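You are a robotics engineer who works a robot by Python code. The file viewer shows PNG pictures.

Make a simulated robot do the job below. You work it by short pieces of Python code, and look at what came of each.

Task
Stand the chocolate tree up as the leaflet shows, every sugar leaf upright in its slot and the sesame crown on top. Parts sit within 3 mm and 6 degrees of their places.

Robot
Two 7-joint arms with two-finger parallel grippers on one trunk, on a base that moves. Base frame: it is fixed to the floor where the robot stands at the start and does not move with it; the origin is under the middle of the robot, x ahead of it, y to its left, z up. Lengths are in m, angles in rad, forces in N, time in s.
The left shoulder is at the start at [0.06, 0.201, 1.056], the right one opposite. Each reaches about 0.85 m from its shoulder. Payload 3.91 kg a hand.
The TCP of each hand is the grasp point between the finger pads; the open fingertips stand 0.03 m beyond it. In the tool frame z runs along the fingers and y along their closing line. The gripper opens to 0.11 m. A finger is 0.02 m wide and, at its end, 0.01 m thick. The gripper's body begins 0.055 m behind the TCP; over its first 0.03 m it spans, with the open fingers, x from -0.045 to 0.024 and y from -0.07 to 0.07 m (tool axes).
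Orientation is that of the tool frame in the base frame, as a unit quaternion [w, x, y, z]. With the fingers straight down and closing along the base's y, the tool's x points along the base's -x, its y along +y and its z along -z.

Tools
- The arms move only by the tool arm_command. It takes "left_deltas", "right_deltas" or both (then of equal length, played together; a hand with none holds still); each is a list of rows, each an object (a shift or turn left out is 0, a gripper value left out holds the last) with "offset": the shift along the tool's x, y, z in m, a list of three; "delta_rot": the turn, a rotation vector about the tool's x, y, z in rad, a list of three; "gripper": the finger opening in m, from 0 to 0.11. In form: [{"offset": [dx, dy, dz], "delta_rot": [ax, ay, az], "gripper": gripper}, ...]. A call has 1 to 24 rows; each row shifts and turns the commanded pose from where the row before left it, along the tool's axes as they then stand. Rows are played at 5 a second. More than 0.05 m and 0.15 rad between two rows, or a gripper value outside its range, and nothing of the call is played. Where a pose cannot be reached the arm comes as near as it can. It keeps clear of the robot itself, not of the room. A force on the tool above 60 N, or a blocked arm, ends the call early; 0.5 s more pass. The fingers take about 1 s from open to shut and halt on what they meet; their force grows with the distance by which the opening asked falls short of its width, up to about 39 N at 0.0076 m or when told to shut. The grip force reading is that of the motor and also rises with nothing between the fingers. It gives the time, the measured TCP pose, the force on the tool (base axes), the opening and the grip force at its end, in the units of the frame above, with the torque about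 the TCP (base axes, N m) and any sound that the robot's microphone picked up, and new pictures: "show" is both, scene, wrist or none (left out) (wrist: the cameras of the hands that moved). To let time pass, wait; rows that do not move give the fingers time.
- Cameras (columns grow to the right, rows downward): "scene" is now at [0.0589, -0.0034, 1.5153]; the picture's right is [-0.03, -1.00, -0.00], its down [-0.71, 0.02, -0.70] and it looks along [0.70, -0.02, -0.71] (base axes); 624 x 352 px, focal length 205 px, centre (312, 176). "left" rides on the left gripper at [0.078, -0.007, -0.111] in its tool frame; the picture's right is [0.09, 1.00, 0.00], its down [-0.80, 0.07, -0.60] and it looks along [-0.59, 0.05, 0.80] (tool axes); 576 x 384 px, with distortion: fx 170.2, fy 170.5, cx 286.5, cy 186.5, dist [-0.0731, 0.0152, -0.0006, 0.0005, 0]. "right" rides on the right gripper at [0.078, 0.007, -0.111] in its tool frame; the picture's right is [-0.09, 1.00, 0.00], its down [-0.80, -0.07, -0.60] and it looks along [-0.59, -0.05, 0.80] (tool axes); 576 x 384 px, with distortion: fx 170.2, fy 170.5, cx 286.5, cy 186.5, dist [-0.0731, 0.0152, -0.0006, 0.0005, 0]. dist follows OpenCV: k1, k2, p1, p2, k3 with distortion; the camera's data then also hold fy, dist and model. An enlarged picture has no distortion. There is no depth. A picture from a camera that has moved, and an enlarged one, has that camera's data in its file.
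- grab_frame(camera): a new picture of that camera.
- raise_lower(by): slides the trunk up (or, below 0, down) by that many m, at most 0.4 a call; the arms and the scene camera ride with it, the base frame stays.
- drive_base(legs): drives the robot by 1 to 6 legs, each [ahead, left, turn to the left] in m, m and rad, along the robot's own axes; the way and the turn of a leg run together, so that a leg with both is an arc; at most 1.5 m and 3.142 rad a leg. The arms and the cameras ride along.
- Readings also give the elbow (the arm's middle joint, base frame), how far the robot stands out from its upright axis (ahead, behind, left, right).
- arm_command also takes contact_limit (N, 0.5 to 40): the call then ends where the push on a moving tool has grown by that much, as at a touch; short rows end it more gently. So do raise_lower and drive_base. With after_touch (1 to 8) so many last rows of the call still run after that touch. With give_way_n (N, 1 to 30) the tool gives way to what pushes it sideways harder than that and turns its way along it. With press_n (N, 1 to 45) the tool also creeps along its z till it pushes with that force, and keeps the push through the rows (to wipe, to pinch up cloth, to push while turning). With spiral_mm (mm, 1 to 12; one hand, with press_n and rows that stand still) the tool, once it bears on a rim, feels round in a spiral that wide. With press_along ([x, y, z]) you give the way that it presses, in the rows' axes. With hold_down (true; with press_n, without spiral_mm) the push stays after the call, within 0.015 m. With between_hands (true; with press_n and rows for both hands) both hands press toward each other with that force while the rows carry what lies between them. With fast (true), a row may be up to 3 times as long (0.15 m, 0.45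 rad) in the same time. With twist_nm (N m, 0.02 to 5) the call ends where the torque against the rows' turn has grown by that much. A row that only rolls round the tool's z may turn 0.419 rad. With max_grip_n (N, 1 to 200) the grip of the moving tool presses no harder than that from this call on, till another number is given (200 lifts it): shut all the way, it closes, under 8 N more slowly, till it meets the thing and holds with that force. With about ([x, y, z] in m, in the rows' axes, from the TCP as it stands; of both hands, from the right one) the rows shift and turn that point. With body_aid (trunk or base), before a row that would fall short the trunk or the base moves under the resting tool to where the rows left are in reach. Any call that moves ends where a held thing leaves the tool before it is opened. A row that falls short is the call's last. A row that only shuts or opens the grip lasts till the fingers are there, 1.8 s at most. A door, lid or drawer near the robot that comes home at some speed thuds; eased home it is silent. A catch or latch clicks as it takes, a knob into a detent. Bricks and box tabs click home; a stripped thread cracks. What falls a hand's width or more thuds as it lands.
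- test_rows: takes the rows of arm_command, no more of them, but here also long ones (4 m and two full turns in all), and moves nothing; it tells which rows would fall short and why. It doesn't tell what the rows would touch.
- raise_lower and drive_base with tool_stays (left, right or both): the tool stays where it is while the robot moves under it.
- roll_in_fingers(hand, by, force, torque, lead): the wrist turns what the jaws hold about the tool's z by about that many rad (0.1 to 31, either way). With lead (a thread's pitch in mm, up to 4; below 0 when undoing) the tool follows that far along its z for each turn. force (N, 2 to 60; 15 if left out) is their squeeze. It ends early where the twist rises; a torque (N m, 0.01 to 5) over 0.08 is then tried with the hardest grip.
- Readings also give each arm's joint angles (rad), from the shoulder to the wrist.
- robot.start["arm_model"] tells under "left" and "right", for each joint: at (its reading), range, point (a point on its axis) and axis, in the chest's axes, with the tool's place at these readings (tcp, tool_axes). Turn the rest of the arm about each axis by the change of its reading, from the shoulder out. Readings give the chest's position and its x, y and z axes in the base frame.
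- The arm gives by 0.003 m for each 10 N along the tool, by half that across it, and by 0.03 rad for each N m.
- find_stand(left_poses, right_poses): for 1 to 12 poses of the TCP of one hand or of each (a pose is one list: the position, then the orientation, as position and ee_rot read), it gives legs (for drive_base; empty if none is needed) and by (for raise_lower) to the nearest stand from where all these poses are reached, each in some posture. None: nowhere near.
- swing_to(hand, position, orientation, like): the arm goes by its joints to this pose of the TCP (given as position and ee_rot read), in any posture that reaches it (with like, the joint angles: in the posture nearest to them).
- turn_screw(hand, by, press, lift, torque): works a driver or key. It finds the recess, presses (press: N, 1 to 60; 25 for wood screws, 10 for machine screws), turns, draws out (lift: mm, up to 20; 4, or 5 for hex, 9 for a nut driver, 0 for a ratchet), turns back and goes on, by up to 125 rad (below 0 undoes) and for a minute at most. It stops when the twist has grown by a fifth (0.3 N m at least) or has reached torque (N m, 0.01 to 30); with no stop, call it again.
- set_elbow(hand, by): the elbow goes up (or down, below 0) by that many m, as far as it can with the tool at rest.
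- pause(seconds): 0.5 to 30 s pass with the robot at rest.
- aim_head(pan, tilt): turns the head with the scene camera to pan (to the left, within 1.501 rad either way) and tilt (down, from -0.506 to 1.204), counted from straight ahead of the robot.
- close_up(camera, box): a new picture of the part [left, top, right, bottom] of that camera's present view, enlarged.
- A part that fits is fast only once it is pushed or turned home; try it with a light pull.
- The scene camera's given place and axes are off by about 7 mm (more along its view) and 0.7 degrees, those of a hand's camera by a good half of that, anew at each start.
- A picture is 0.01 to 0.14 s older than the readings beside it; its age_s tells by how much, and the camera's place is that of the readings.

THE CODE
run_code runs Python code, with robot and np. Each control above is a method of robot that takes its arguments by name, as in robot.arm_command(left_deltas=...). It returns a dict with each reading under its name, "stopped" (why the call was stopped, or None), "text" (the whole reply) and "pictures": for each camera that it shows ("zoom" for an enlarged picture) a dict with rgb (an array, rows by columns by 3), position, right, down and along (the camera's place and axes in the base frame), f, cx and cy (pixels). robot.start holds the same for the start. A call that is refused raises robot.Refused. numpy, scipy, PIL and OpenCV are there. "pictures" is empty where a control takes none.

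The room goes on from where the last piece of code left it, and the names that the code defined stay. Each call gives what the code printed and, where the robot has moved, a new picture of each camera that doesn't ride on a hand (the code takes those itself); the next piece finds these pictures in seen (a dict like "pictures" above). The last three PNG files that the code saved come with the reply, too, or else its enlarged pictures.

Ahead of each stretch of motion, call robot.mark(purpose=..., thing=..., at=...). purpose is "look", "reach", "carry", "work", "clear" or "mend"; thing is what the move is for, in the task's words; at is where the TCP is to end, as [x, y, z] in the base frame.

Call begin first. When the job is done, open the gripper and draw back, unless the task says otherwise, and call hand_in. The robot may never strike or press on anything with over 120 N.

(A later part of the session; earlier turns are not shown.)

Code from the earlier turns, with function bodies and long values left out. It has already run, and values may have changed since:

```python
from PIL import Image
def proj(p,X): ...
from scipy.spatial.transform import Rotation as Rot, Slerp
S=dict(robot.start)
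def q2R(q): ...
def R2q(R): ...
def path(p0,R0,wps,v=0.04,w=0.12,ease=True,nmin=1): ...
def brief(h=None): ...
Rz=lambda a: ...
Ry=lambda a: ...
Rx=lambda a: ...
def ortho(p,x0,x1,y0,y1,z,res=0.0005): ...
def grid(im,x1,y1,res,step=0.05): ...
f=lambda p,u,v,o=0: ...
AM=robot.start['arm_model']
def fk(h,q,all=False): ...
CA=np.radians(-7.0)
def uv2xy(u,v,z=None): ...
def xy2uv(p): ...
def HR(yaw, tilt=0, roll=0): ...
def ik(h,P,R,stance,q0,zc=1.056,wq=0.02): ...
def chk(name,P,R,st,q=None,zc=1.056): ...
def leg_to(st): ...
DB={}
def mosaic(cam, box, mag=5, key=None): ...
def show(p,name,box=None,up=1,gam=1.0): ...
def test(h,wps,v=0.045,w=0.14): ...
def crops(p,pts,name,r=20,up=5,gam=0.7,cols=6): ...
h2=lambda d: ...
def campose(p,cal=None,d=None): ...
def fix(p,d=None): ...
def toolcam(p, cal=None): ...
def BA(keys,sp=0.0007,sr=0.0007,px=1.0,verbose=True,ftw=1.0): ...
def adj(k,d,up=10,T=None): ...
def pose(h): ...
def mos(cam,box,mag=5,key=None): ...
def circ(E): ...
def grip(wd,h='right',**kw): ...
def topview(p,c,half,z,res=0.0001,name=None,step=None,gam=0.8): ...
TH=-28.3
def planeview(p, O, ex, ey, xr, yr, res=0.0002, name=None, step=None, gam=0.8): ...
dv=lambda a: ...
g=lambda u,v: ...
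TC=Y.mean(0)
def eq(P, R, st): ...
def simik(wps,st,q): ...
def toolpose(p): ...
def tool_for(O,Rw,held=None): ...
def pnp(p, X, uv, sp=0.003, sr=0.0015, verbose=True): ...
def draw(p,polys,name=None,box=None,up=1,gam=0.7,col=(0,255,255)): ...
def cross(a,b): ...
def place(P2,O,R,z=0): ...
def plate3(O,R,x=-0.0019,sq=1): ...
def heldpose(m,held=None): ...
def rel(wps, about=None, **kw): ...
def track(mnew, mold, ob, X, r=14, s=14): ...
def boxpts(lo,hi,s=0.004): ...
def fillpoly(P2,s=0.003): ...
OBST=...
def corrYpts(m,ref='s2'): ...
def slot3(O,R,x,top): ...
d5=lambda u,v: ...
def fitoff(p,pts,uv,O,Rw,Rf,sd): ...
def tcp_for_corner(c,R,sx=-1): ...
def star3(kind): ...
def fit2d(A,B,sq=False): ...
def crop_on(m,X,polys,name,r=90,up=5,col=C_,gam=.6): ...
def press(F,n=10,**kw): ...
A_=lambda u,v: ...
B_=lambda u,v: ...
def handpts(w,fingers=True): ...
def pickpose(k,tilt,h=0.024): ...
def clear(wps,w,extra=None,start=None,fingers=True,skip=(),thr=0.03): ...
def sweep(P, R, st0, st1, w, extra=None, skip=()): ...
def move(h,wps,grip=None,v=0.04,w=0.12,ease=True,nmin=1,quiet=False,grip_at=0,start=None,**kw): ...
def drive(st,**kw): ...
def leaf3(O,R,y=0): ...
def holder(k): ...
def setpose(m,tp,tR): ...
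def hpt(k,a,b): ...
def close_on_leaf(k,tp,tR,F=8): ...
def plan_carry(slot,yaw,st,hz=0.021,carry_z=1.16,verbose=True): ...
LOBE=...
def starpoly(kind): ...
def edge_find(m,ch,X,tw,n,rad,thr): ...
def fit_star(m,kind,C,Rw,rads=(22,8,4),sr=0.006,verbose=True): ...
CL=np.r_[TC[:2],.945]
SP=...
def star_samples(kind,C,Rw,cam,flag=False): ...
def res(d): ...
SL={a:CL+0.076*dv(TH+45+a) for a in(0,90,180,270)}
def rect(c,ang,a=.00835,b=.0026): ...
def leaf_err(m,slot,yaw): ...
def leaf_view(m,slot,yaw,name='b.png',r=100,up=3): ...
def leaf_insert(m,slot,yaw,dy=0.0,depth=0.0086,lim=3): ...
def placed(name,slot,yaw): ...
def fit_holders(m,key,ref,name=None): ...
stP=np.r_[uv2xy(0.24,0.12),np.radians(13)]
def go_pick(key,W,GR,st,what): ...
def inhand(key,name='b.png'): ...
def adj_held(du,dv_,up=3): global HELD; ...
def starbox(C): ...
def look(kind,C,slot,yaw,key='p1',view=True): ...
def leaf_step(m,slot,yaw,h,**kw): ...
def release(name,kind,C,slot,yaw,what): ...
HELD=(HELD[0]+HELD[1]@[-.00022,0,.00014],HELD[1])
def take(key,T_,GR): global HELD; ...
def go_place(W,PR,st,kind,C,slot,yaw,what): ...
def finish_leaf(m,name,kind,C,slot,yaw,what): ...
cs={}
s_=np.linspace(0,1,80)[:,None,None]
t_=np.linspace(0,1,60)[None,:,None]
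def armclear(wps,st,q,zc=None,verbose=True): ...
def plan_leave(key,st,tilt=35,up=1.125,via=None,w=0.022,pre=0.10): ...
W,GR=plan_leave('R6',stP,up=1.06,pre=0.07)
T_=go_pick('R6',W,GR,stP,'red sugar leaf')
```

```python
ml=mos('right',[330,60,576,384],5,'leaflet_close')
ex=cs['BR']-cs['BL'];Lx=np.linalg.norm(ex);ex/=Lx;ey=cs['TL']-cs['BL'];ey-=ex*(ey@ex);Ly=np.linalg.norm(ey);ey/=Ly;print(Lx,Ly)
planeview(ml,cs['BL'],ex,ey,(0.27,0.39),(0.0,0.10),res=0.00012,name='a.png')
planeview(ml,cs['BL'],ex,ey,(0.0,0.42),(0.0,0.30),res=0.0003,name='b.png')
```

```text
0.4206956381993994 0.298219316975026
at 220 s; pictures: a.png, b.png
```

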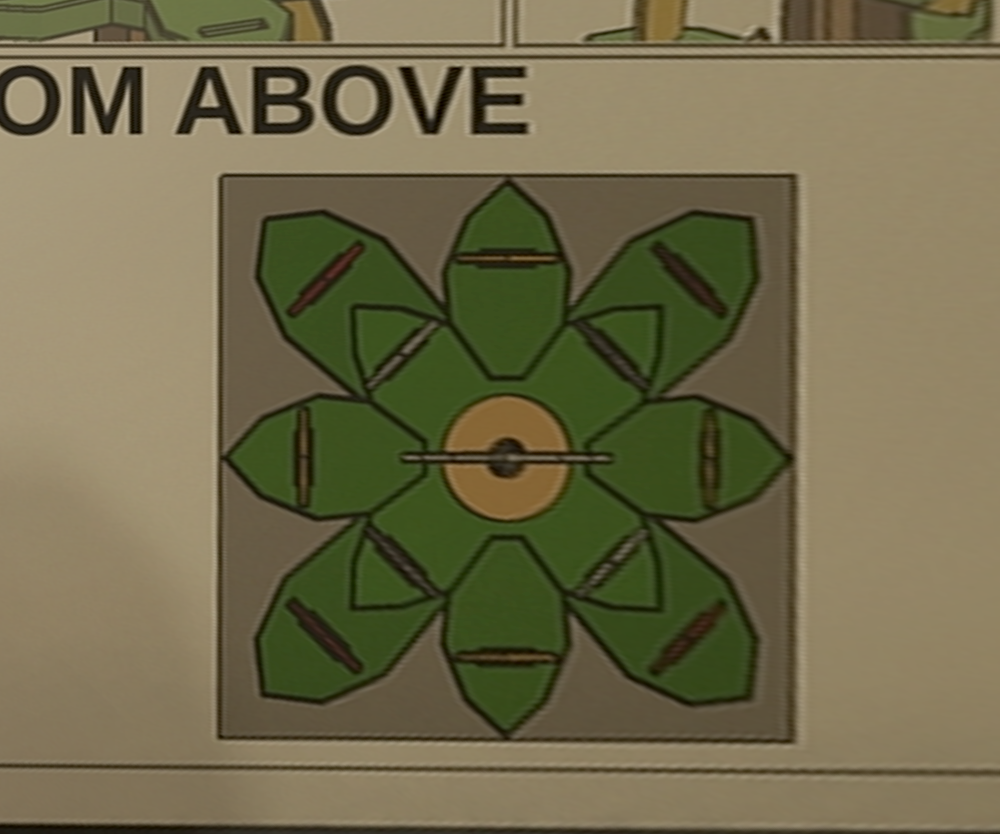

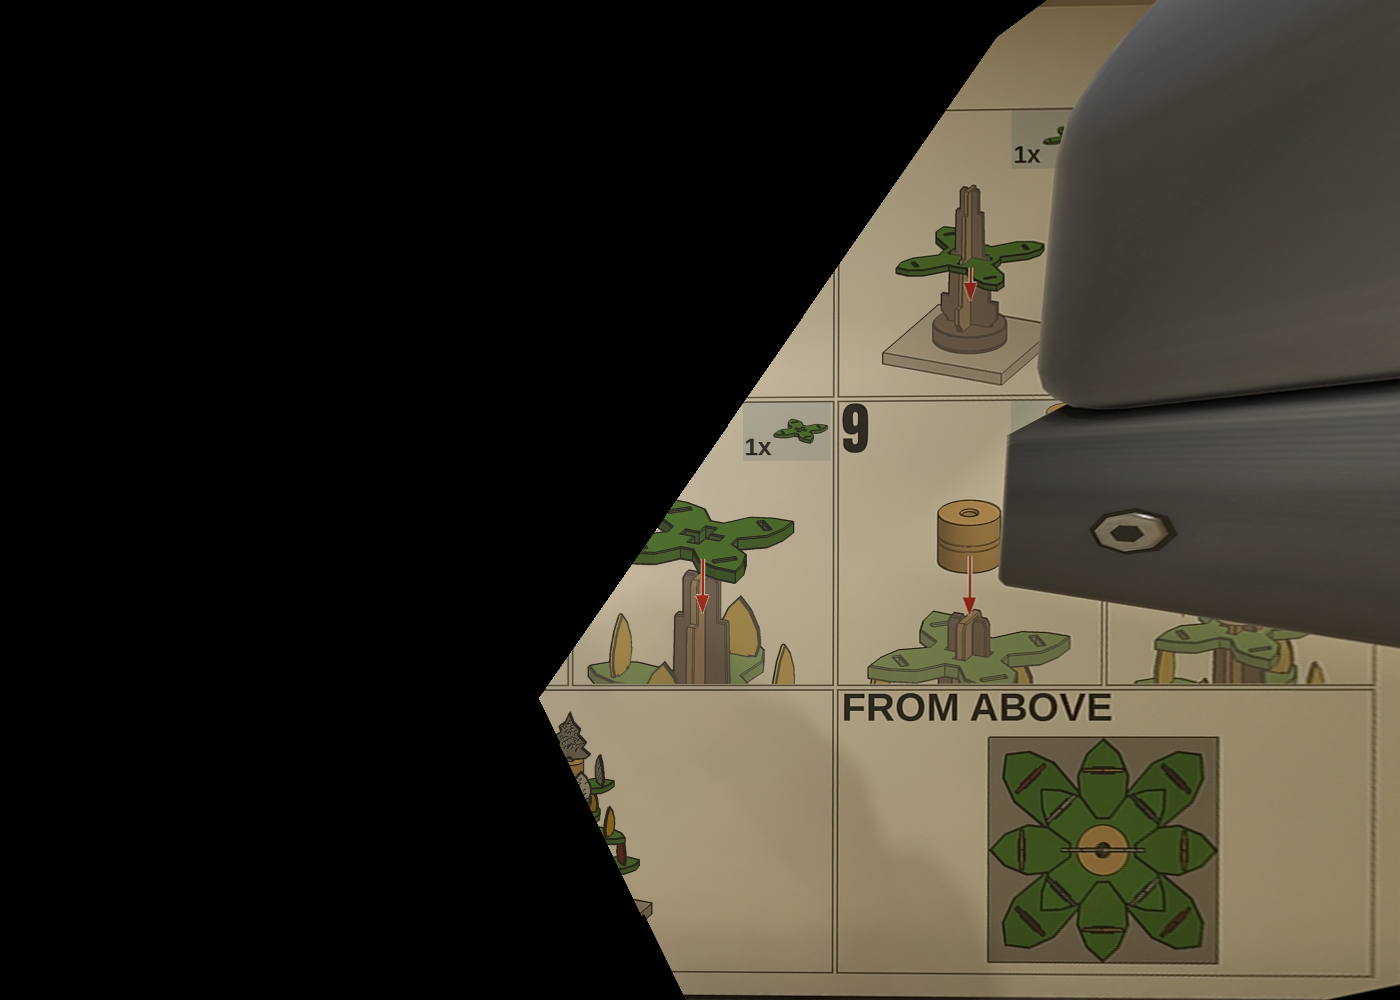

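```python
take('R6',T_,GR)
```

```text
F [0.2, 0.6, -0.5] w 0.0223 g 0.2 J [0.24, 1.01, -0.77, 1.11, -0.33, 0.84, 1.59] stop  | p [ 0.8524 -0.4141  0.9221] err [-1.3  0.2  2.6] [ 0.36 -0.06 -0.21]
holders n 5 rms 0.65 d [ 2.2  -0.4  -1.66] [-0.01  0.02  0.04]
tool vs plan [0.04 0.99 0.95] [-0.01  0.35 -0.17]
grip w 0.0026 g 5.5 F [0.0, 0.3, 0.4]
holders n 5 rms 0.37 d [ 0.39 -1.12 -1.43] [-0.01 -0.06 -0.04]
moved while closing [ 0.22 -0.33  0.02]
F [-0.4, 0.6, 0.1] w 0.0026 g 5.1 J [0.22, 0.96, -0.77, 1.12, -0.34, 0.87, 1.56] stop  | p [ 0.8529 -0.4146  0.9462] err [-0.6 -1.  -0.8] [-0.05 -0.05 -0.03]
at 226 s; pictures: scene, b.png
```

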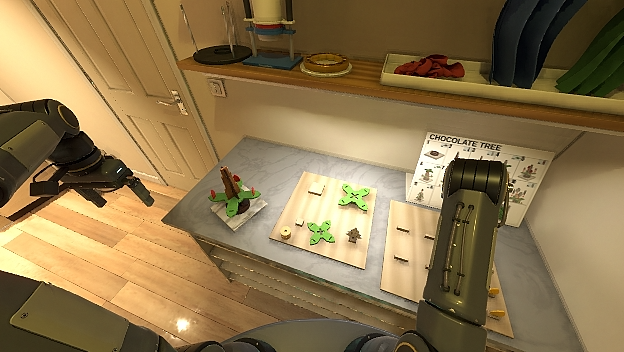

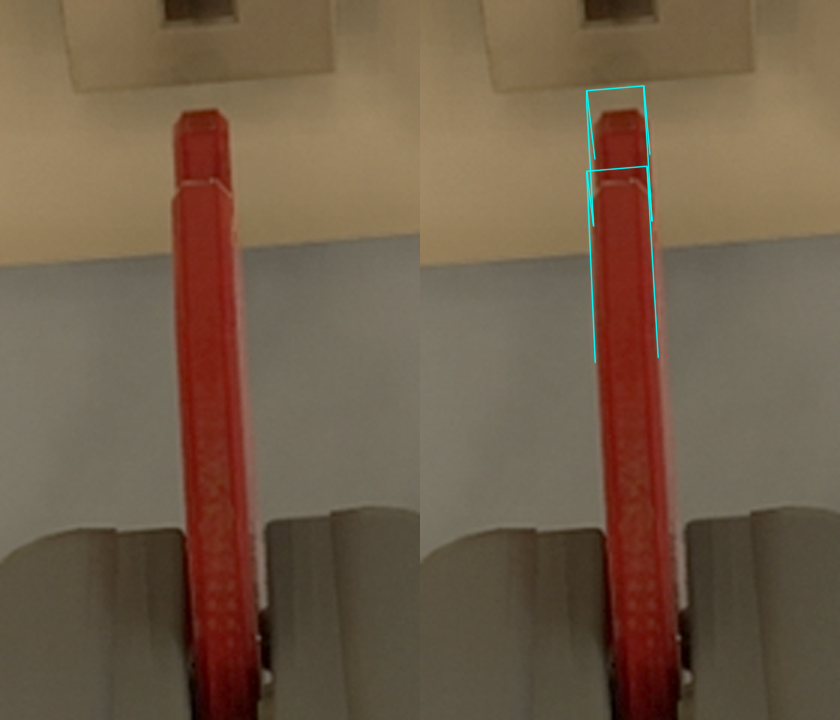

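```python
print(HELD)
Hprev=(np.array([0.01316166, 0.00017519, 0.04171358]),np.array([[-0.81654019,0,-0.57728858],[0,1,0],[0.57728858,0,-0.81654019]]))
def inview(m,H):
    t=toolcam(m);c=proj(t,H[0]).astype(int);b=[c[0]-40,max(0,c[1]-110),c[0]+40,c[1]+130];L=lambda y:leaf3(*H,y=y)
    im=draw(t,[L(.0015)[-6:],L(-.0015)[-6:],np.array([L(.0015)[-2],L(-.0015)[-2]]),np.array([L(.0015)[-5],L(-.0015)[-5]])],None,box=b,up=3,gam=.7)
    return np.pad(im,((0,720-im.shape[0]),(0,0),(0,0)))
adj_held(6,16)
Image.fromarray(np.hstack([inview(DB['inR4'],Hprev),inview(DB['inR6'],HELD)])).save('a.png');print(HELD)
```

```text
(array([ 0.01430399, -0.0001    ,  0.04252197]), array([[-0.82260005,  0.        , -0.56862041],
       [ 0.        ,  1.        ,  0.        ],
       [ 0.56862041,  0.        , -0.82260005]]))
(array([0.01361222, 0.00015132, 0.04203785]), array([[-0.82260005,  0.        , -0.56862041],
       [ 0.        ,  1.        ,  0.        ],
       [ 0.56862041,  0.        , -0.82260005]]))
at 226 s; pictures: a.png
```

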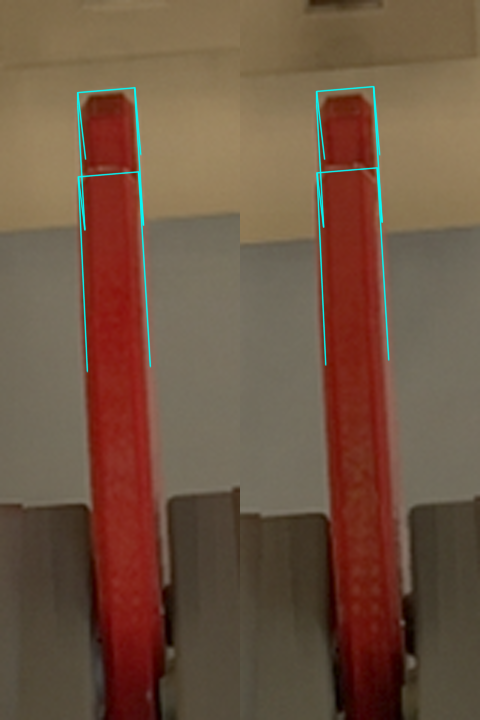

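```python
def stance(v,u=0.24,h=13): return np.r_[uv2xy(u,v)[:2],np.radians(h)]
print(stance(0.12),stP)
slot=SL[180];yaw=TH-45
for v_,cz in((0.58,1.06),(0.5,1.06),(0.58,1.14)):
    print('---',v_,cz);stT=stance(v_);W,PR=plan_carry(slot,yaw,stT,carry_z=cz)
```

```text
[0.2528354 0.0898569 0.2268928] [0.2528354 0.0898569 0.2268928]
--- 0.58 1.06
lift 46 {'table': (0.0269, 0), 'shelf': (0.053, 11)}
drive 40 {'table': (0.1407, 39), 'plate2': (0.0254, 37, [-0.006, 0.057, -0.052])}
down 8 {'table': (0.091, 7), 'plate2': (0.0129, 6, [-0.022, 0.057, -0.055]), 'starL': (0.012, 7, [0.01, -0.012, 0.03])}
every row is in reach
   [-0.21  0.61 -0.89  1.45 -0.51  0.98  1.57] e 0.000 m 1.02 [ 0.56 -0.04] 1.33
   [-1.22  0.55 -0.72  1.85 -0.49  1.37  2.22] e 0.000 m 0.64 [0.4  0.02] 1.38
   [-1.15  0.69 -0.69  1.95 -0.46  1.14  2.29] e 0.000 m 0.70 [0.41 0.07] 1.37
--- 0.5 1.06
lift 52 {'table': (0.0269, 0), 'lfL6': (0.0273, 4, [0.025, 0.0, 0.046]), 'shelf': (0.052, 12)}
drive 33 {'table': (0.1407, 32), 'plate2': (0.0254, 30, [-0.006, 0.057, -0.052])}
down 8 {'table': (0.091, 7), 'plate2': (0.0129, 6, [-0.022, 0.057, -0.055]), 'starL': (0.012, 7, [0.01, -0.012, 0.03])}
every row is in reach
   [-0.24  0.62 -0.89  1.46 -0.51  1.    1.6 ] e 0.000 m 1.01 [ 0.56 -0.03] 1.33
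   [-1.19  0.74 -0.65  1.61 -0.37  1.46  2.21] e 0.000 m 0.55 [0.4  0.09] 1.36
   [-1.15  0.86 -0.62  1.7  -0.34  1.26  2.28] e 0.000 m 0.72 [0.41 0.12] 1.34
--- 0.58 1.14
lift 47 {'table': (0.0269, 0), 'shelf': (0.052, 11)}
drive 40 {'table': (0.2207, 39)}
down 14 {'table': (0.091, 13), 'plate2': (0.013, 12, [-0.022, 0.057, -0.055]), 'starL': (0.012, 13, [0.01, -0.012, 0.03])}
every row is in reach
   [-0.21  0.61 -0.89  1.45 -0.51  0.98  1.57] e 0.000 m 1.02 [ 0.56 -0.04] 1.33
   [-1.27  0.44 -0.73  1.69 -0.53  1.62  2.13] e 0.000 m 0.39 [ 0.4  -0.01] 1.39
   [-1.14  0.68 -0.68  1.95 -0.47  1.14  2.29] e 0.000 m 0.70 [0.42 0.07] 1.37
at 226 s; pictures: scene
```

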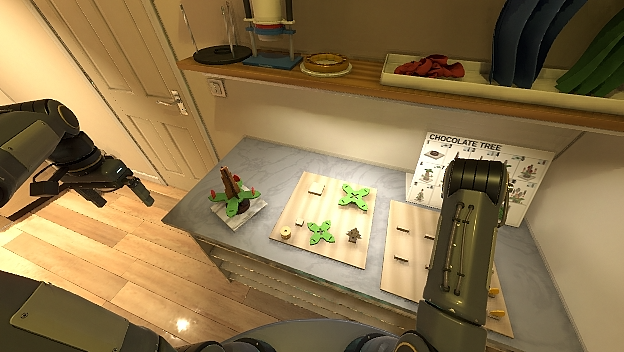

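```python
stT=stance(0.52);W,PR=plan_carry(slot,yaw,stT,carry_z=1.09,verbose=False)
m=go_place(W,PR,stT,'L',CL,slot,yaw,'red sugar leaf')
```

```text
lift 51 {'table': (0.0269, 0), 'lfL6': (0.028, 3, [0.024, 0.0, 0.037]), 'shelf': (0.052, 11)}
drive 35 {'table': (0.1707, 34)}
down 10 {'table': (0.091, 9), 'plate2': (0.013, 8, [-0.022, 0.057, -0.055]), 'starL': (0.012, 9, [0.01, -0.012, 0.03])}
every row is in reach
F [0.5, 0.0, -0.3] w 0.0026 g 5.5 J [-1.24, 0.77, -0.74, 1.74, -0.34, 1.31, 2.21] stop  | p [0.641  0.1056 1.0892] err [-1.  -0.  -0.8] [-0.11 -0.36 -0.3 ]
base [0.2995, 0.4869, 0.231] None
F [-0.5, 0.8, -0.5] w 0.0026 g 5.3 J [-1.17, 0.92, -0.69, 1.83, -0.3, 1.09, 2.27] stop  | p [0.6889 0.5001 1.0071] err [-2.1 -1.5 -1.2] [ 0.02 -0.02 -0.06]
star fit n 171 med|e| 0.19 mean 0.06 d mm [3.07 1.65 0.09] [-0.08 -0.05 -0.85]
tab rel slot mm [ 0.26 -1.04  9.1 ] deg [ 0.05 -0.09 -0.92]
F [-0.3, -0.1, -0.3] w 0.0026 g 5.3 J [-1.16, 0.94, -0.68, 1.82, -0.3, 1.08, 2.27] stop  | p [0.6925 0.5015 1.0017] err [2.7 0.9 1. ] [-0.2   0.03 -0.12]
star fit n 174 med|e| 0.18 mean 0.04 d mm [1.36 2.19 0.81] [ 0.02 -0.04 -0.88]
tab rel slot mm [-1.09  1.23  4.21] deg [-0.02 -0.16 -0.42]
at 235 s; pictures: scene, a.png, b.png
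```

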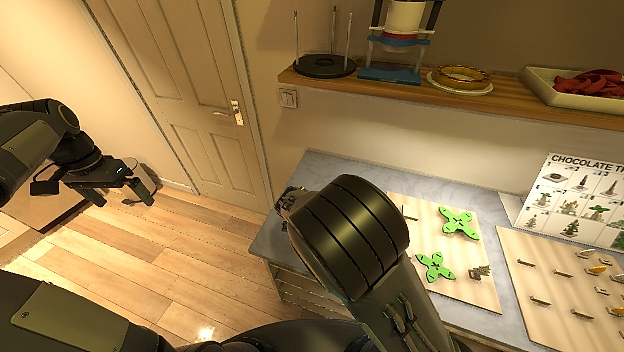

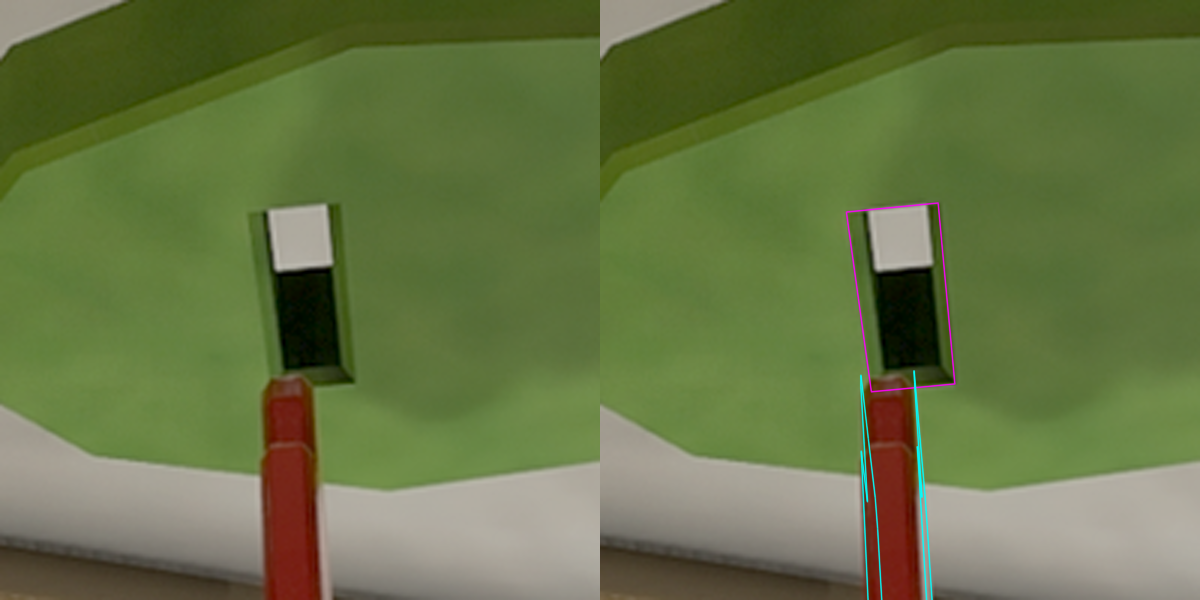

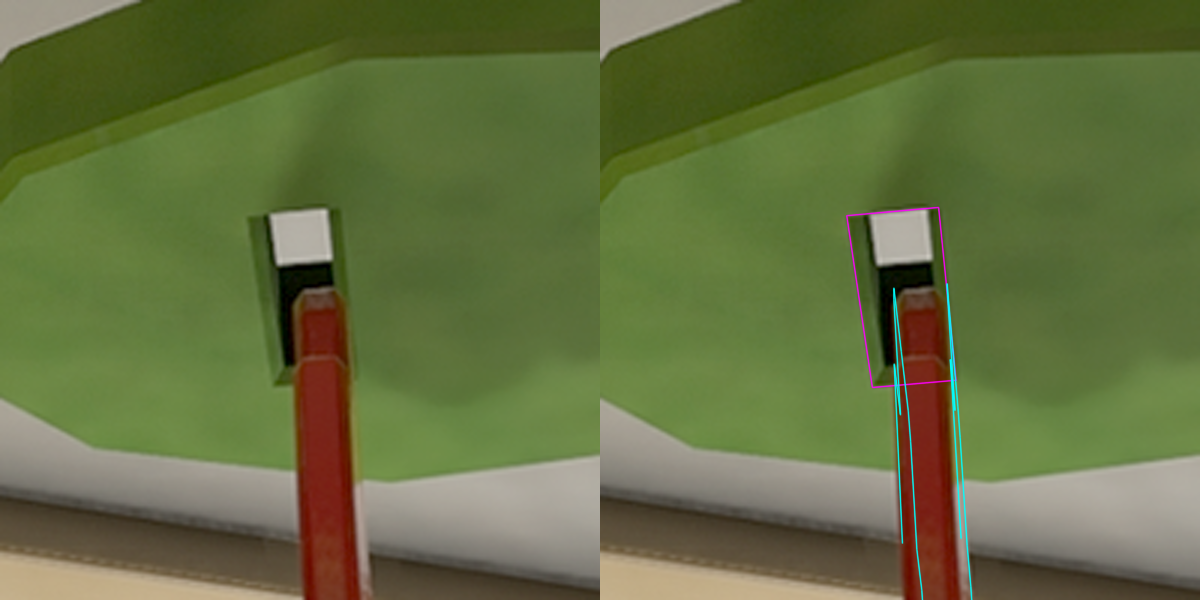

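```python
r=leaf_step(m,slot,yaw,0.0012,contact_limit=3)
m=look('L',CL,slot,yaw);tab,_=leaf_err(m,slot,yaw);e=Rz(yaw).T@(tab-slot)
if abs(e[0])<0.0013 and abs(e[1])<0.0011: print(finish_leaf(m,'redD','L',CL,slot,yaw,'red sugar leaf'))
```

```text
F [-0.4, -0.5, 0.4] w 0.0026 g 6.0 J [-1.16, 0.94, -0.68, 1.83, -0.3, 1.06, 2.27] stop  | p [0.6904 0.5008 0.9987] err [-1.2  0.7 -0. ] [-0.01 -0.02 -0.  ]
star fit n 175 med|e| 0.15 mean 0.03 d mm [2.96 1.56 0.61] [ 0.13 -0.04 -0.83]
tab rel slot mm [-0.09  0.58  0.73] deg [ 0.03 -0.08 -0.37]
tab rel slot mm [-0.09  0.58  0.73] deg [ 0.03 -0.08 -0.37]
F [0.1, 0.9, -0.5] w 0.0026 g 5.2 J [-1.16, 0.96, -0.68, 1.83, -0.29, 1.04, 2.28] stop  | p [0.6896 0.5012 0.9881] err [-0.2  0.7 -1.2] [ 0.04 -0.06  0.05]
star fit n 172 med|e| 0.14 mean 0.01 d mm [1.71 0.25 2.38] [ 0.07  0.02 -0.27]
tab rel slot mm [ 0.22 -0.27 -7.97] deg [ 0.02 -0.1   0.24]
star fit n 171 med|e| 0.13 mean -0.01 d mm [2.02 0.04 0.48] [ 0.07 -0.06 -0.2 ]
True
at 239 s; pictures: scene, b.png, c.png
```

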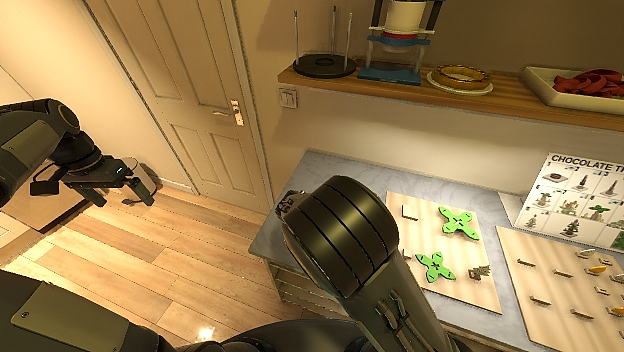

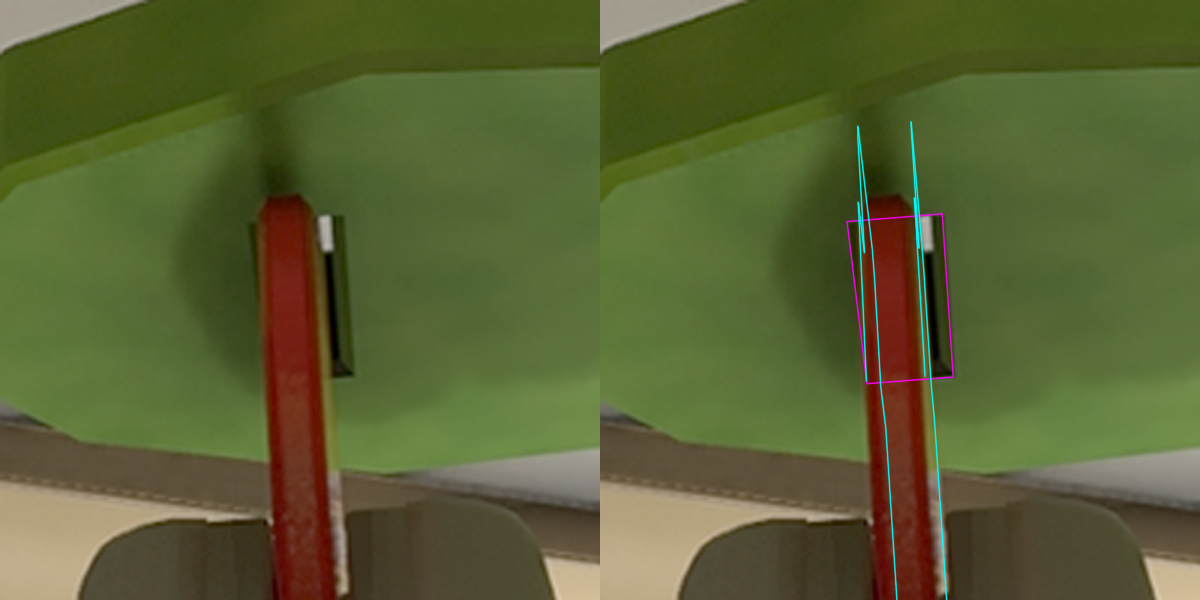

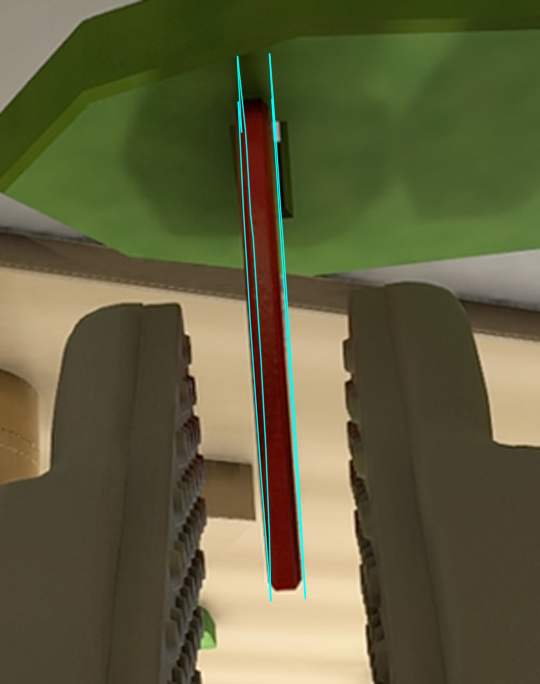

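```python
print(np.array(AM['right']['range']).round(2).tolist())
LOBE['M']=[(0.028,0.0157),(0.056,0.019),(0.0723,0.0135),(0.0835,0)];SP['M'].update(th=0.0083,grow=0.0,r=0.060)
LOBE['S']=[(0.0206,0.0138),(0.042,0.0175),(0.0545,0.012),(0.0645,0)];SP['S'].update(th=0.0083,grow=0.0,r=0.044)
ms=mos('scene',[395,180,505,305],6,'s16')
def starouts(kind,C,Rw):
    return [place(starpoly(kind),C,Rw)]
cM=np.array([0.901,0.0374,0.894]);cS=np.array([0.716,0.153,0.875])
draw(ms,starouts('M',cM,Rz(-5.5+45))+starouts('S',cS,Rz(-27+45)),'a.png',up=1.3,gam=.9,col=(255,0,255))
cur=S['robot x, y, heading'];q=np.array(S['right_joint angles']);p,R=pose('right')
Gm=tcp_for_corner(cM+[0,0,-.007],HR(-5.5,35,180))
for sg in (1,-1):
    print('roll',sg)
    W=[(p+[0,0,.05],R),(np.array([0.66,0.42,1.09]),HR(-62,33,sg*30)),(np.array([0.70,0.28,1.09]),HR(-40,30,sg*90)),(np.array([0.8,0.12,1.05]),HR(-18,33,sg*150)),(Gm+[0,0,.06],HR(-5.5,35,180)),(Gm,HR(-5.5,35,180))]
    simik([(p,R)]+W,cur,q)
```

```text
[[-2.25, 2.25], [-1.47, 2.06], [-2.57, 2.57], [0.03, 2.65], [-2.86, 2.86], [-2.01, 2.01], [-3.0, 3.0]]
roll 1
   [-1.24  0.75 -0.74  1.71 -0.34  1.35  2.18] e 0.000 m 0.66 [0.39 0.49] 1.36
   [-1.53  0.4  -0.99  1.97 -0.53  1.35  2.56] e 0.000 m 0.44 [0.36 0.37] 1.39
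   [-2.18  0.34 -2.14  2.16 -0.61  0.93  2.81] e 0.000 m 0.07 [0.31 0.31] 1.39
   [-1.94  0.02 -2.47  1.94 -0.52  0.49  2.91] e 0.000 m 0.09 [0.4  0.25] 1.38
   [-1.96 -0.44 -2.55  1.57 -0.51  0.45  3.  ] e 0.000 m 0.00 [0.49 0.16] 1.3
   [-1.93 -0.56 -2.57  1.59 -0.58  0.33  3.  ] e 0.087 m 0.00 [0.51 0.13] 1.27
roll -1
   [-1.24  0.75 -0.74  1.71 -0.34  1.35  2.18] e 0.000 m 0.66 [0.39 0.49] 1.36
   [-1.32  0.32 -0.7   1.97 -0.62  1.41  1.61] e 0.000 m 0.59 [0.39 0.35] 1.39
   [-1.21 -0.23 -0.8   2.16 -1.04  1.35  0.08] e 0.000 m 0.49 [0.4  0.17] 1.34
   [-1.29 -0.64 -1.29  1.94 -1.39  1.09 -1.75] e 0.000 m 0.71 [0.4  0.07] 1.25
   [-1.54 -0.95 -1.57  1.57 -1.5   0.98 -2.78] e 0.000 m 0.22 [0.47 0.04] 1.15
   [-1.55 -1.04 -1.67  1.6  -1.63  0.89 -2.73] e 0.000 m 0.28 [0.47 0.04] 1.12
at 239 s; pictures: a.png
```

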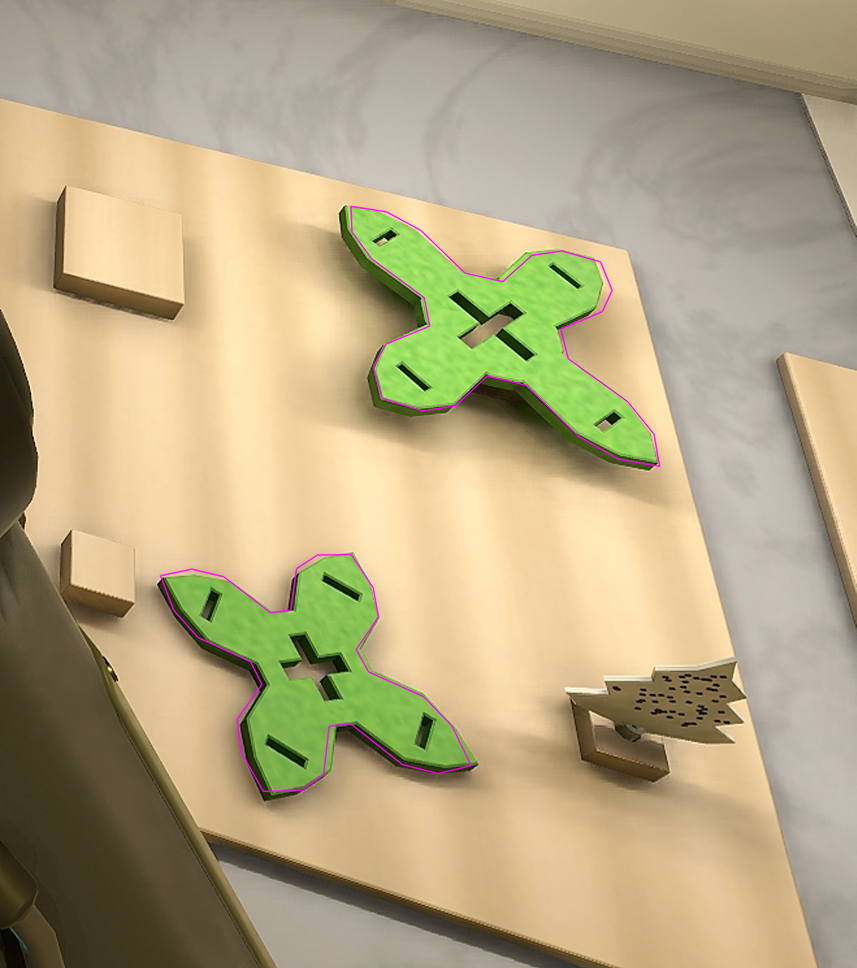

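```python
OBST['starM0']=star3('M')@Rz(-5.5+45).T+cM-[0,0,.01]
OBST['starS0']=star3('S')@Rz(-27+45).T+cS-[0,0,.01]
Rm=HR(84.5,35,180);Gm=tcp_for_corner(cM+[0,0,-.0072]-0.0025*dv(84.5),Rm);print(Gm)
p,R=pose('right');q=np.array(S['right_joint angles'])
W=[(p+[0,0,.045],R),(p+[-0.02,-0.02,.075],R),(np.array([0.70,0.30,1.06]),HR(-80,15,0)),(Gm+[0,0,.06],Rm)]
clear(W,0.014);clear(W[1:],0.085,start=W[0]);clear([(Gm,Rm)],0.085,start=W[-1])
Rt=HR(TH+135,35,180);CM=np.r_[TC[:2],1.009];Pt=tcp_for_corner(CM+[0,0,-.0072]-0.0025*dv(TH+135),Rt)
W2=[(Gm,Rm),(Gm+[0,0,.06],Rm),(np.r_[Pt[:2]+[0.03,-0.2],Pt[2]+.11],Rt),(Pt+[0,0,.11],Rt),(Pt,Rt)]
clear(W2[2:],0.062,start=W2[1]);clear([(Pt+[0,0,.1],Rt)],0.08,start=(Pt,Rt))
armclear([(p,R)]+W+W2,cur,q);test('right',W+W2)
```

```text
[0.89988135 0.02578237 0.91663515]
53 {'redD': (0.0049, 0, [0.01, 0.007, 0.016]), 'plate2': (0.0157, 0, [-0.022, 0.057, -0.058]), 'table': (0.0803, 52), 'shelf': (0.05, 44)}
49 {'plate2': (0.0026, 0, [0.004, 0.06, 0.008]), 'plate1': (0.0113, 0, [-0.004, 0.054, 0.024]), 'table': (0.0803, 48), 'shelf': (0.05, 40)}
6 {'table': (0.0203, 5), 'starM0': (0.005, 5, [0.01, 0.042, 0.03])}
55 {'table': (0.0803, 0), 'shelf': (0.0, 18), 'plate2': (0.0139, 54, [0.022, 0.006, -0.055]), 'plate1': (0.015, 54, [0.0, -0.031, 0.0])}
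10 {'plate2': (0.0139, 0, [0.022, 0.006, -0.055]), 'plate1': (0.0164, 0, [0.019, -0.006, -0.055]), 'table': (0.1353, 0)}
   [-1.19  0.88 -0.7   1.79 -0.31  1.16  2.24] e 0.000 m 0.76 [(0.4, 1.41), (0.46, 1.34), (0.58, 1.2), (0.59, 1.15)]
   [-1.26  0.76 -0.74  1.87 -0.34  1.22  2.24] e 0.000 m 0.76 [(0.39, 1.43), (0.44, 1.36), (0.56, 1.23), (0.57, 1.18)]
   [-0.98  0.26 -1.    2.1  -0.49  0.97  1.92] e 0.000 m 0.55 [(0.42, 1.45), (0.49, 1.39), (0.64, 1.26), (0.65, 1.19)]
   [ 0.75  1.03 -0.48  0.53  0.69  1.72  0.91] e 0.002 m 0.29 [(0.65, 1.22), (0.72, 1.19), (0.89, 1.14), (0.89, 1.09)]
   [ 0.78  1.13 -0.47  0.52  0.7   1.64  0.86] e 0.000 m 0.37 [(0.65, 1.18), (0.73, 1.15), (0.89, 1.08), (0.89, 1.03)]
   [ 0.75  1.03 -0.48  0.53  0.69  1.72  0.91] e 0.000 m 0.29 [(0.65, 1.22), (0.72, 1.19), (0.89, 1.14), (0.89, 1.09)]
   [ 0.01  0.36 -0.44  1.45  0.37  1.51  1.03] e 0.000 m 0.49 [(0.51, 1.42), (0.61, 1.38), (0.81, 1.31), (0.79, 1.25)]
   [-0.36  0.41 -0.31  1.6   0.42  1.19  1.43] e 0.000 m 0.81 [(0.5, 1.43), (0.58, 1.39), (0.75, 1.31), (0.74, 1.25)]
   [-0.24  0.57 -0.27  1.74  0.51  0.94  1.2 ] e 0.000 m 0.91 [(0.55, 1.4), (0.61, 1.34), (0.75, 1.2), (0.74, 1.14)]
arm axis to shelf (np.float64(0.068), array([0.848, 0.116, 1.268]), array([0.826, 0.232, 1.1  ]))
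every row is in reach
at 239 s; pictures: scene
```

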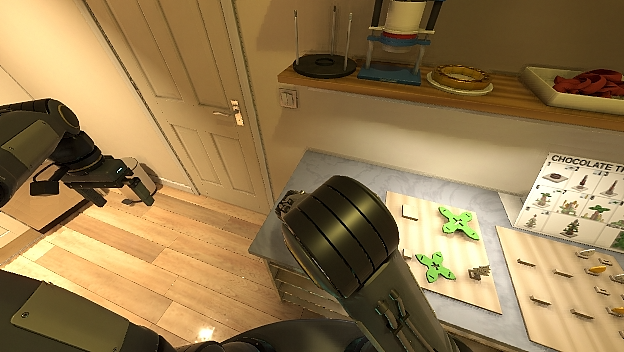

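```python
p,R=pose('right')
W=[(p+[0,0,.042],R),(p+[-0.035,-0.035,.062],R),(np.array([0.72,0.27,1.05]),HR(-82,10,0)),(Gm+[-0.02,0.03,.075],Rm),(Gm+[0,0,.04],Rm)]
clear(W,0.014);clear(W[3:],0.085,start=W[2])
robot.mark(purpose='clear',thing='red sugar leaf',at=[float(x) for x in W[1][0]])
r=move('right',W[:2],v=0.03,quiet=True)
robot.mark(purpose='reach',thing='middle star',at=[float(x) for x in Gm])
r=move('right',W[2:],v=0.04,w=0.13,grip=0.085,grip_at=0.45)
m=mos('right',[170,50,420,290],5,'m1')
RwM=Rz(-5.5+45)
draw(m,starouts('M',cM,RwM),'a.png',up=0.8,gam=.8,col=(255,0,255))
```

```text
54 {'redD': (0.0049, 0, [0.01, 0.007, 0.016]), 'plate2': (0.0157, 0, [-0.022, 0.057, -0.058]), 'table': (0.0603, 53), 'shelf': (0.049, 43)}
28 {'table': (0.0603, 27), 'shelf': (0.049, 17)}
F [-0.3, 1.0, -0.4] w 0.0853 g 0.1 J [0.75, 1.04, -0.51, 0.58, 0.73, 1.69, 0.86] stop  | p [0.8991 0.0253 0.9555] err [-0.8 -0.4 -1.2] [ 0.36 -0.17  0.05]
at 243 s; pictures: scene, a.png
```

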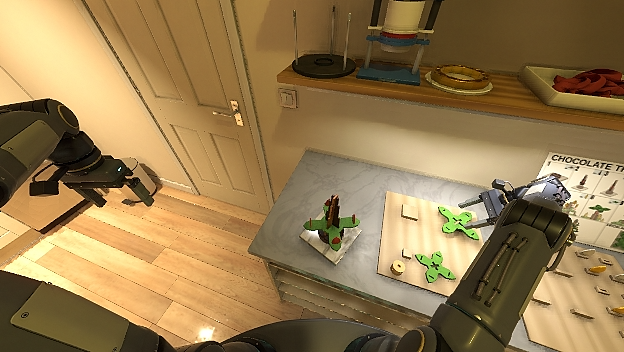

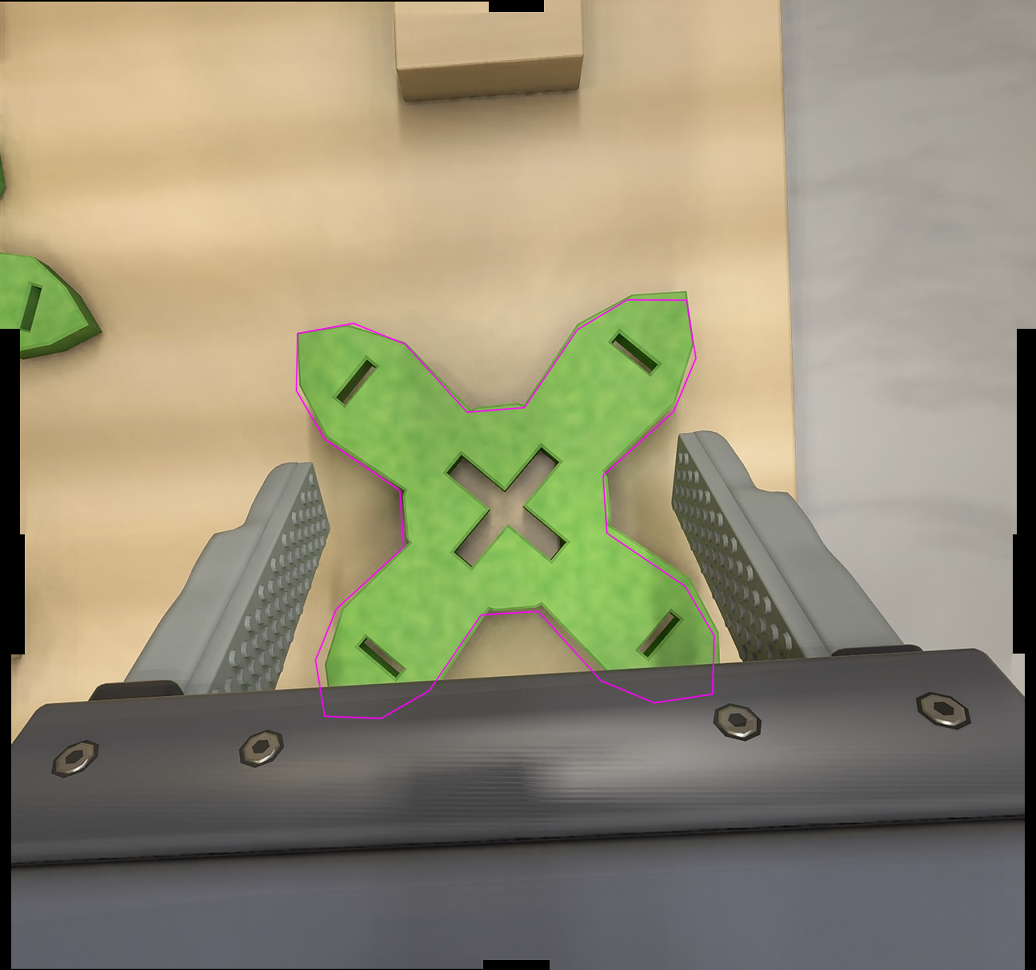

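```python
m=mos('right',[225,105,370,235],6,'m1z');z=0.894
im=planeview(m,cM,RwM[:,0],RwM[:,1],(-.09,.09),(-.09,.09),res=0.00015,name='a.png',step=0.01)
```

```text
at 243 s; pictures: a.png
```

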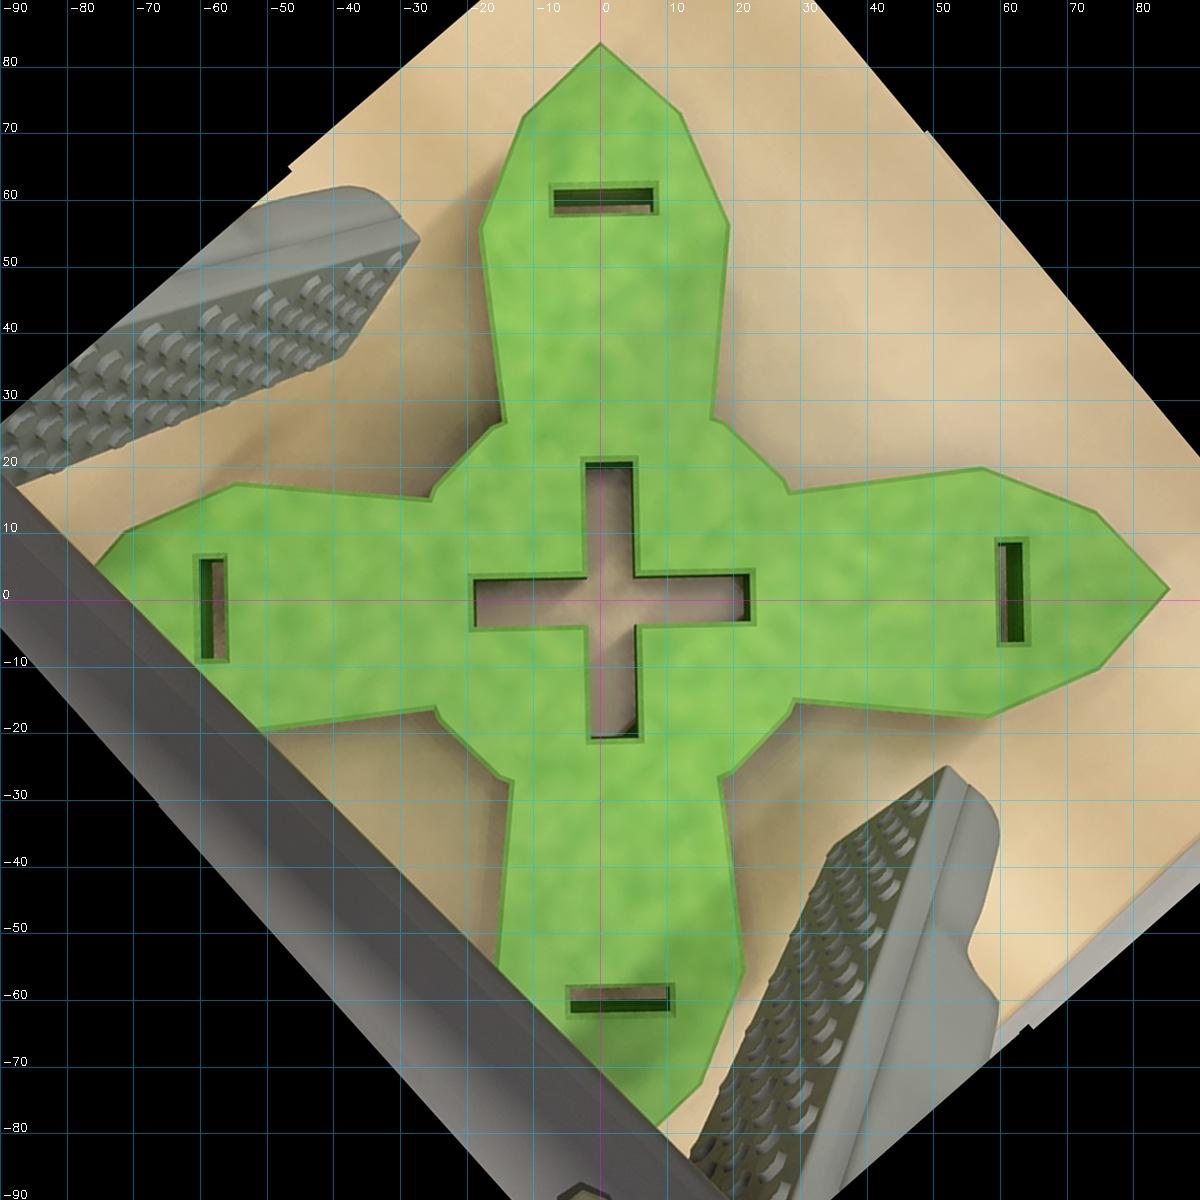

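```python
pv=lambda u,v,O=cM,Rw=RwM,res=0.00015,c=600:O+Rw@np.array([(u-c)*res,(c-v)*res,0])
f=fit2d(np.array([(0,.06),(.06,0),(0,-.06),(-.06,0)]),[pv(604,199),pv(1012,592),pv(620,1001),pv(211,608)])
cM1=np.r_[f[:2],0.894];RwM1=Rz(f[2])
for uv in [(1169,589),(1098,512),(1101,669),(983,467),(988,717),(791,491),(795,701),(786,480),(724,421),(600,42),(523,117),(681,113),(479,229),(729,224),(501,423),(714,418)]:
    print(uv,(RwM1.T@(pv(*uv)-cM1)/f[3]*1e3).round(1)[:2],end='; ')
cM1=m['position']+(cM1-m['position'])/f[3];print(cM1,f[2])
LOBE['M']=[(0.0272,0.0157),(0.056,0.0187),(0.0728,0.0118),(0.0835,0)]
T_=toolpose(m);yM=f[2]+45
Rm=HR(yM,35,180);Gm=tcp_for_corner(cM1+[0,0,-.0072]-0.0026*dv(yM),Rm);print('yaw',yM,(Gm-T_[0])*1e3)
r=move('right',[(Gm+[0,0,.02],Rm),(Gm,Rm)],start=T_,v=0.012,contact_limit=5,grip=0.078)
m=mos('right',[215,105,380,235],6,'m2');U=fit_star(m,'M',cM1,RwM1);tp,tR=toolpose(m)
print('tool vs plan',(Rz(yM).T@(tp-Gm)*1e3).round(2),np.degrees(Rz(yM).T@Rot.from_matrix(tR@Rm.T).as_rotvec()).round(2))
draw(m,starouts('M',cM1,RwM1),'a.png',up=1,gam=.8,col=(255,0,255))
```

```text
fit c [0.9024 0.0385] ang 40.64 scale [1.0021 1.    ] res [-0.01 -0.05  0.06  0.05 -0.05  0.01  0.    0.  ]
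(1169, 589) [83.4 -0. ]; (1098, 512) [73.  11.7]; (1101, 669) [ 73.  -11.8]; (983, 467) [56.  18.8]; (988, 717) [ 56.  -18.6]; (791, 491) [27.2 15.8]; (795, 701) [ 27.1 -15.7]; (786, 480) [26.4 17.4]; (724, 421) [17.3 26.5]; (600, 42) [-0.1 83.5]; (523, 117) [-11.8  72.6]; (681, 113) [11.8 72.7]; (479, 229) [-18.8  55.9]; (729, 224) [18.7 55.9]; (501, 423) [-16.   26.8]; (714, 418) [15.8 26.9]; [0.9023602  0.03849545 0.89440424] 40.64361961495709
yaw 85.64361961495709 [  2.36446921   1.41980505 -38.42494524]
F [0.7, -0.3, 0.9] w 0.0771 g 0.1 J [0.77, 1.12, -0.5, 0.53, 0.72, 1.65, 0.84] stop  | p [0.9039 0.0264 0.9161] err [ 2.5 -0.4 -0.9] [-0.11  0.07  0.02]
star fit n 85 med|e| 0.28 mean -0.09 d mm [-0.37  0.12 -0.29] [ 0.18  0.31 -0.03]
tool vs plan [ 0.26 -1.34 -1.22] [ 0.39 -0.04 -0.01]
at 246 s; pictures: scene, a.png
```

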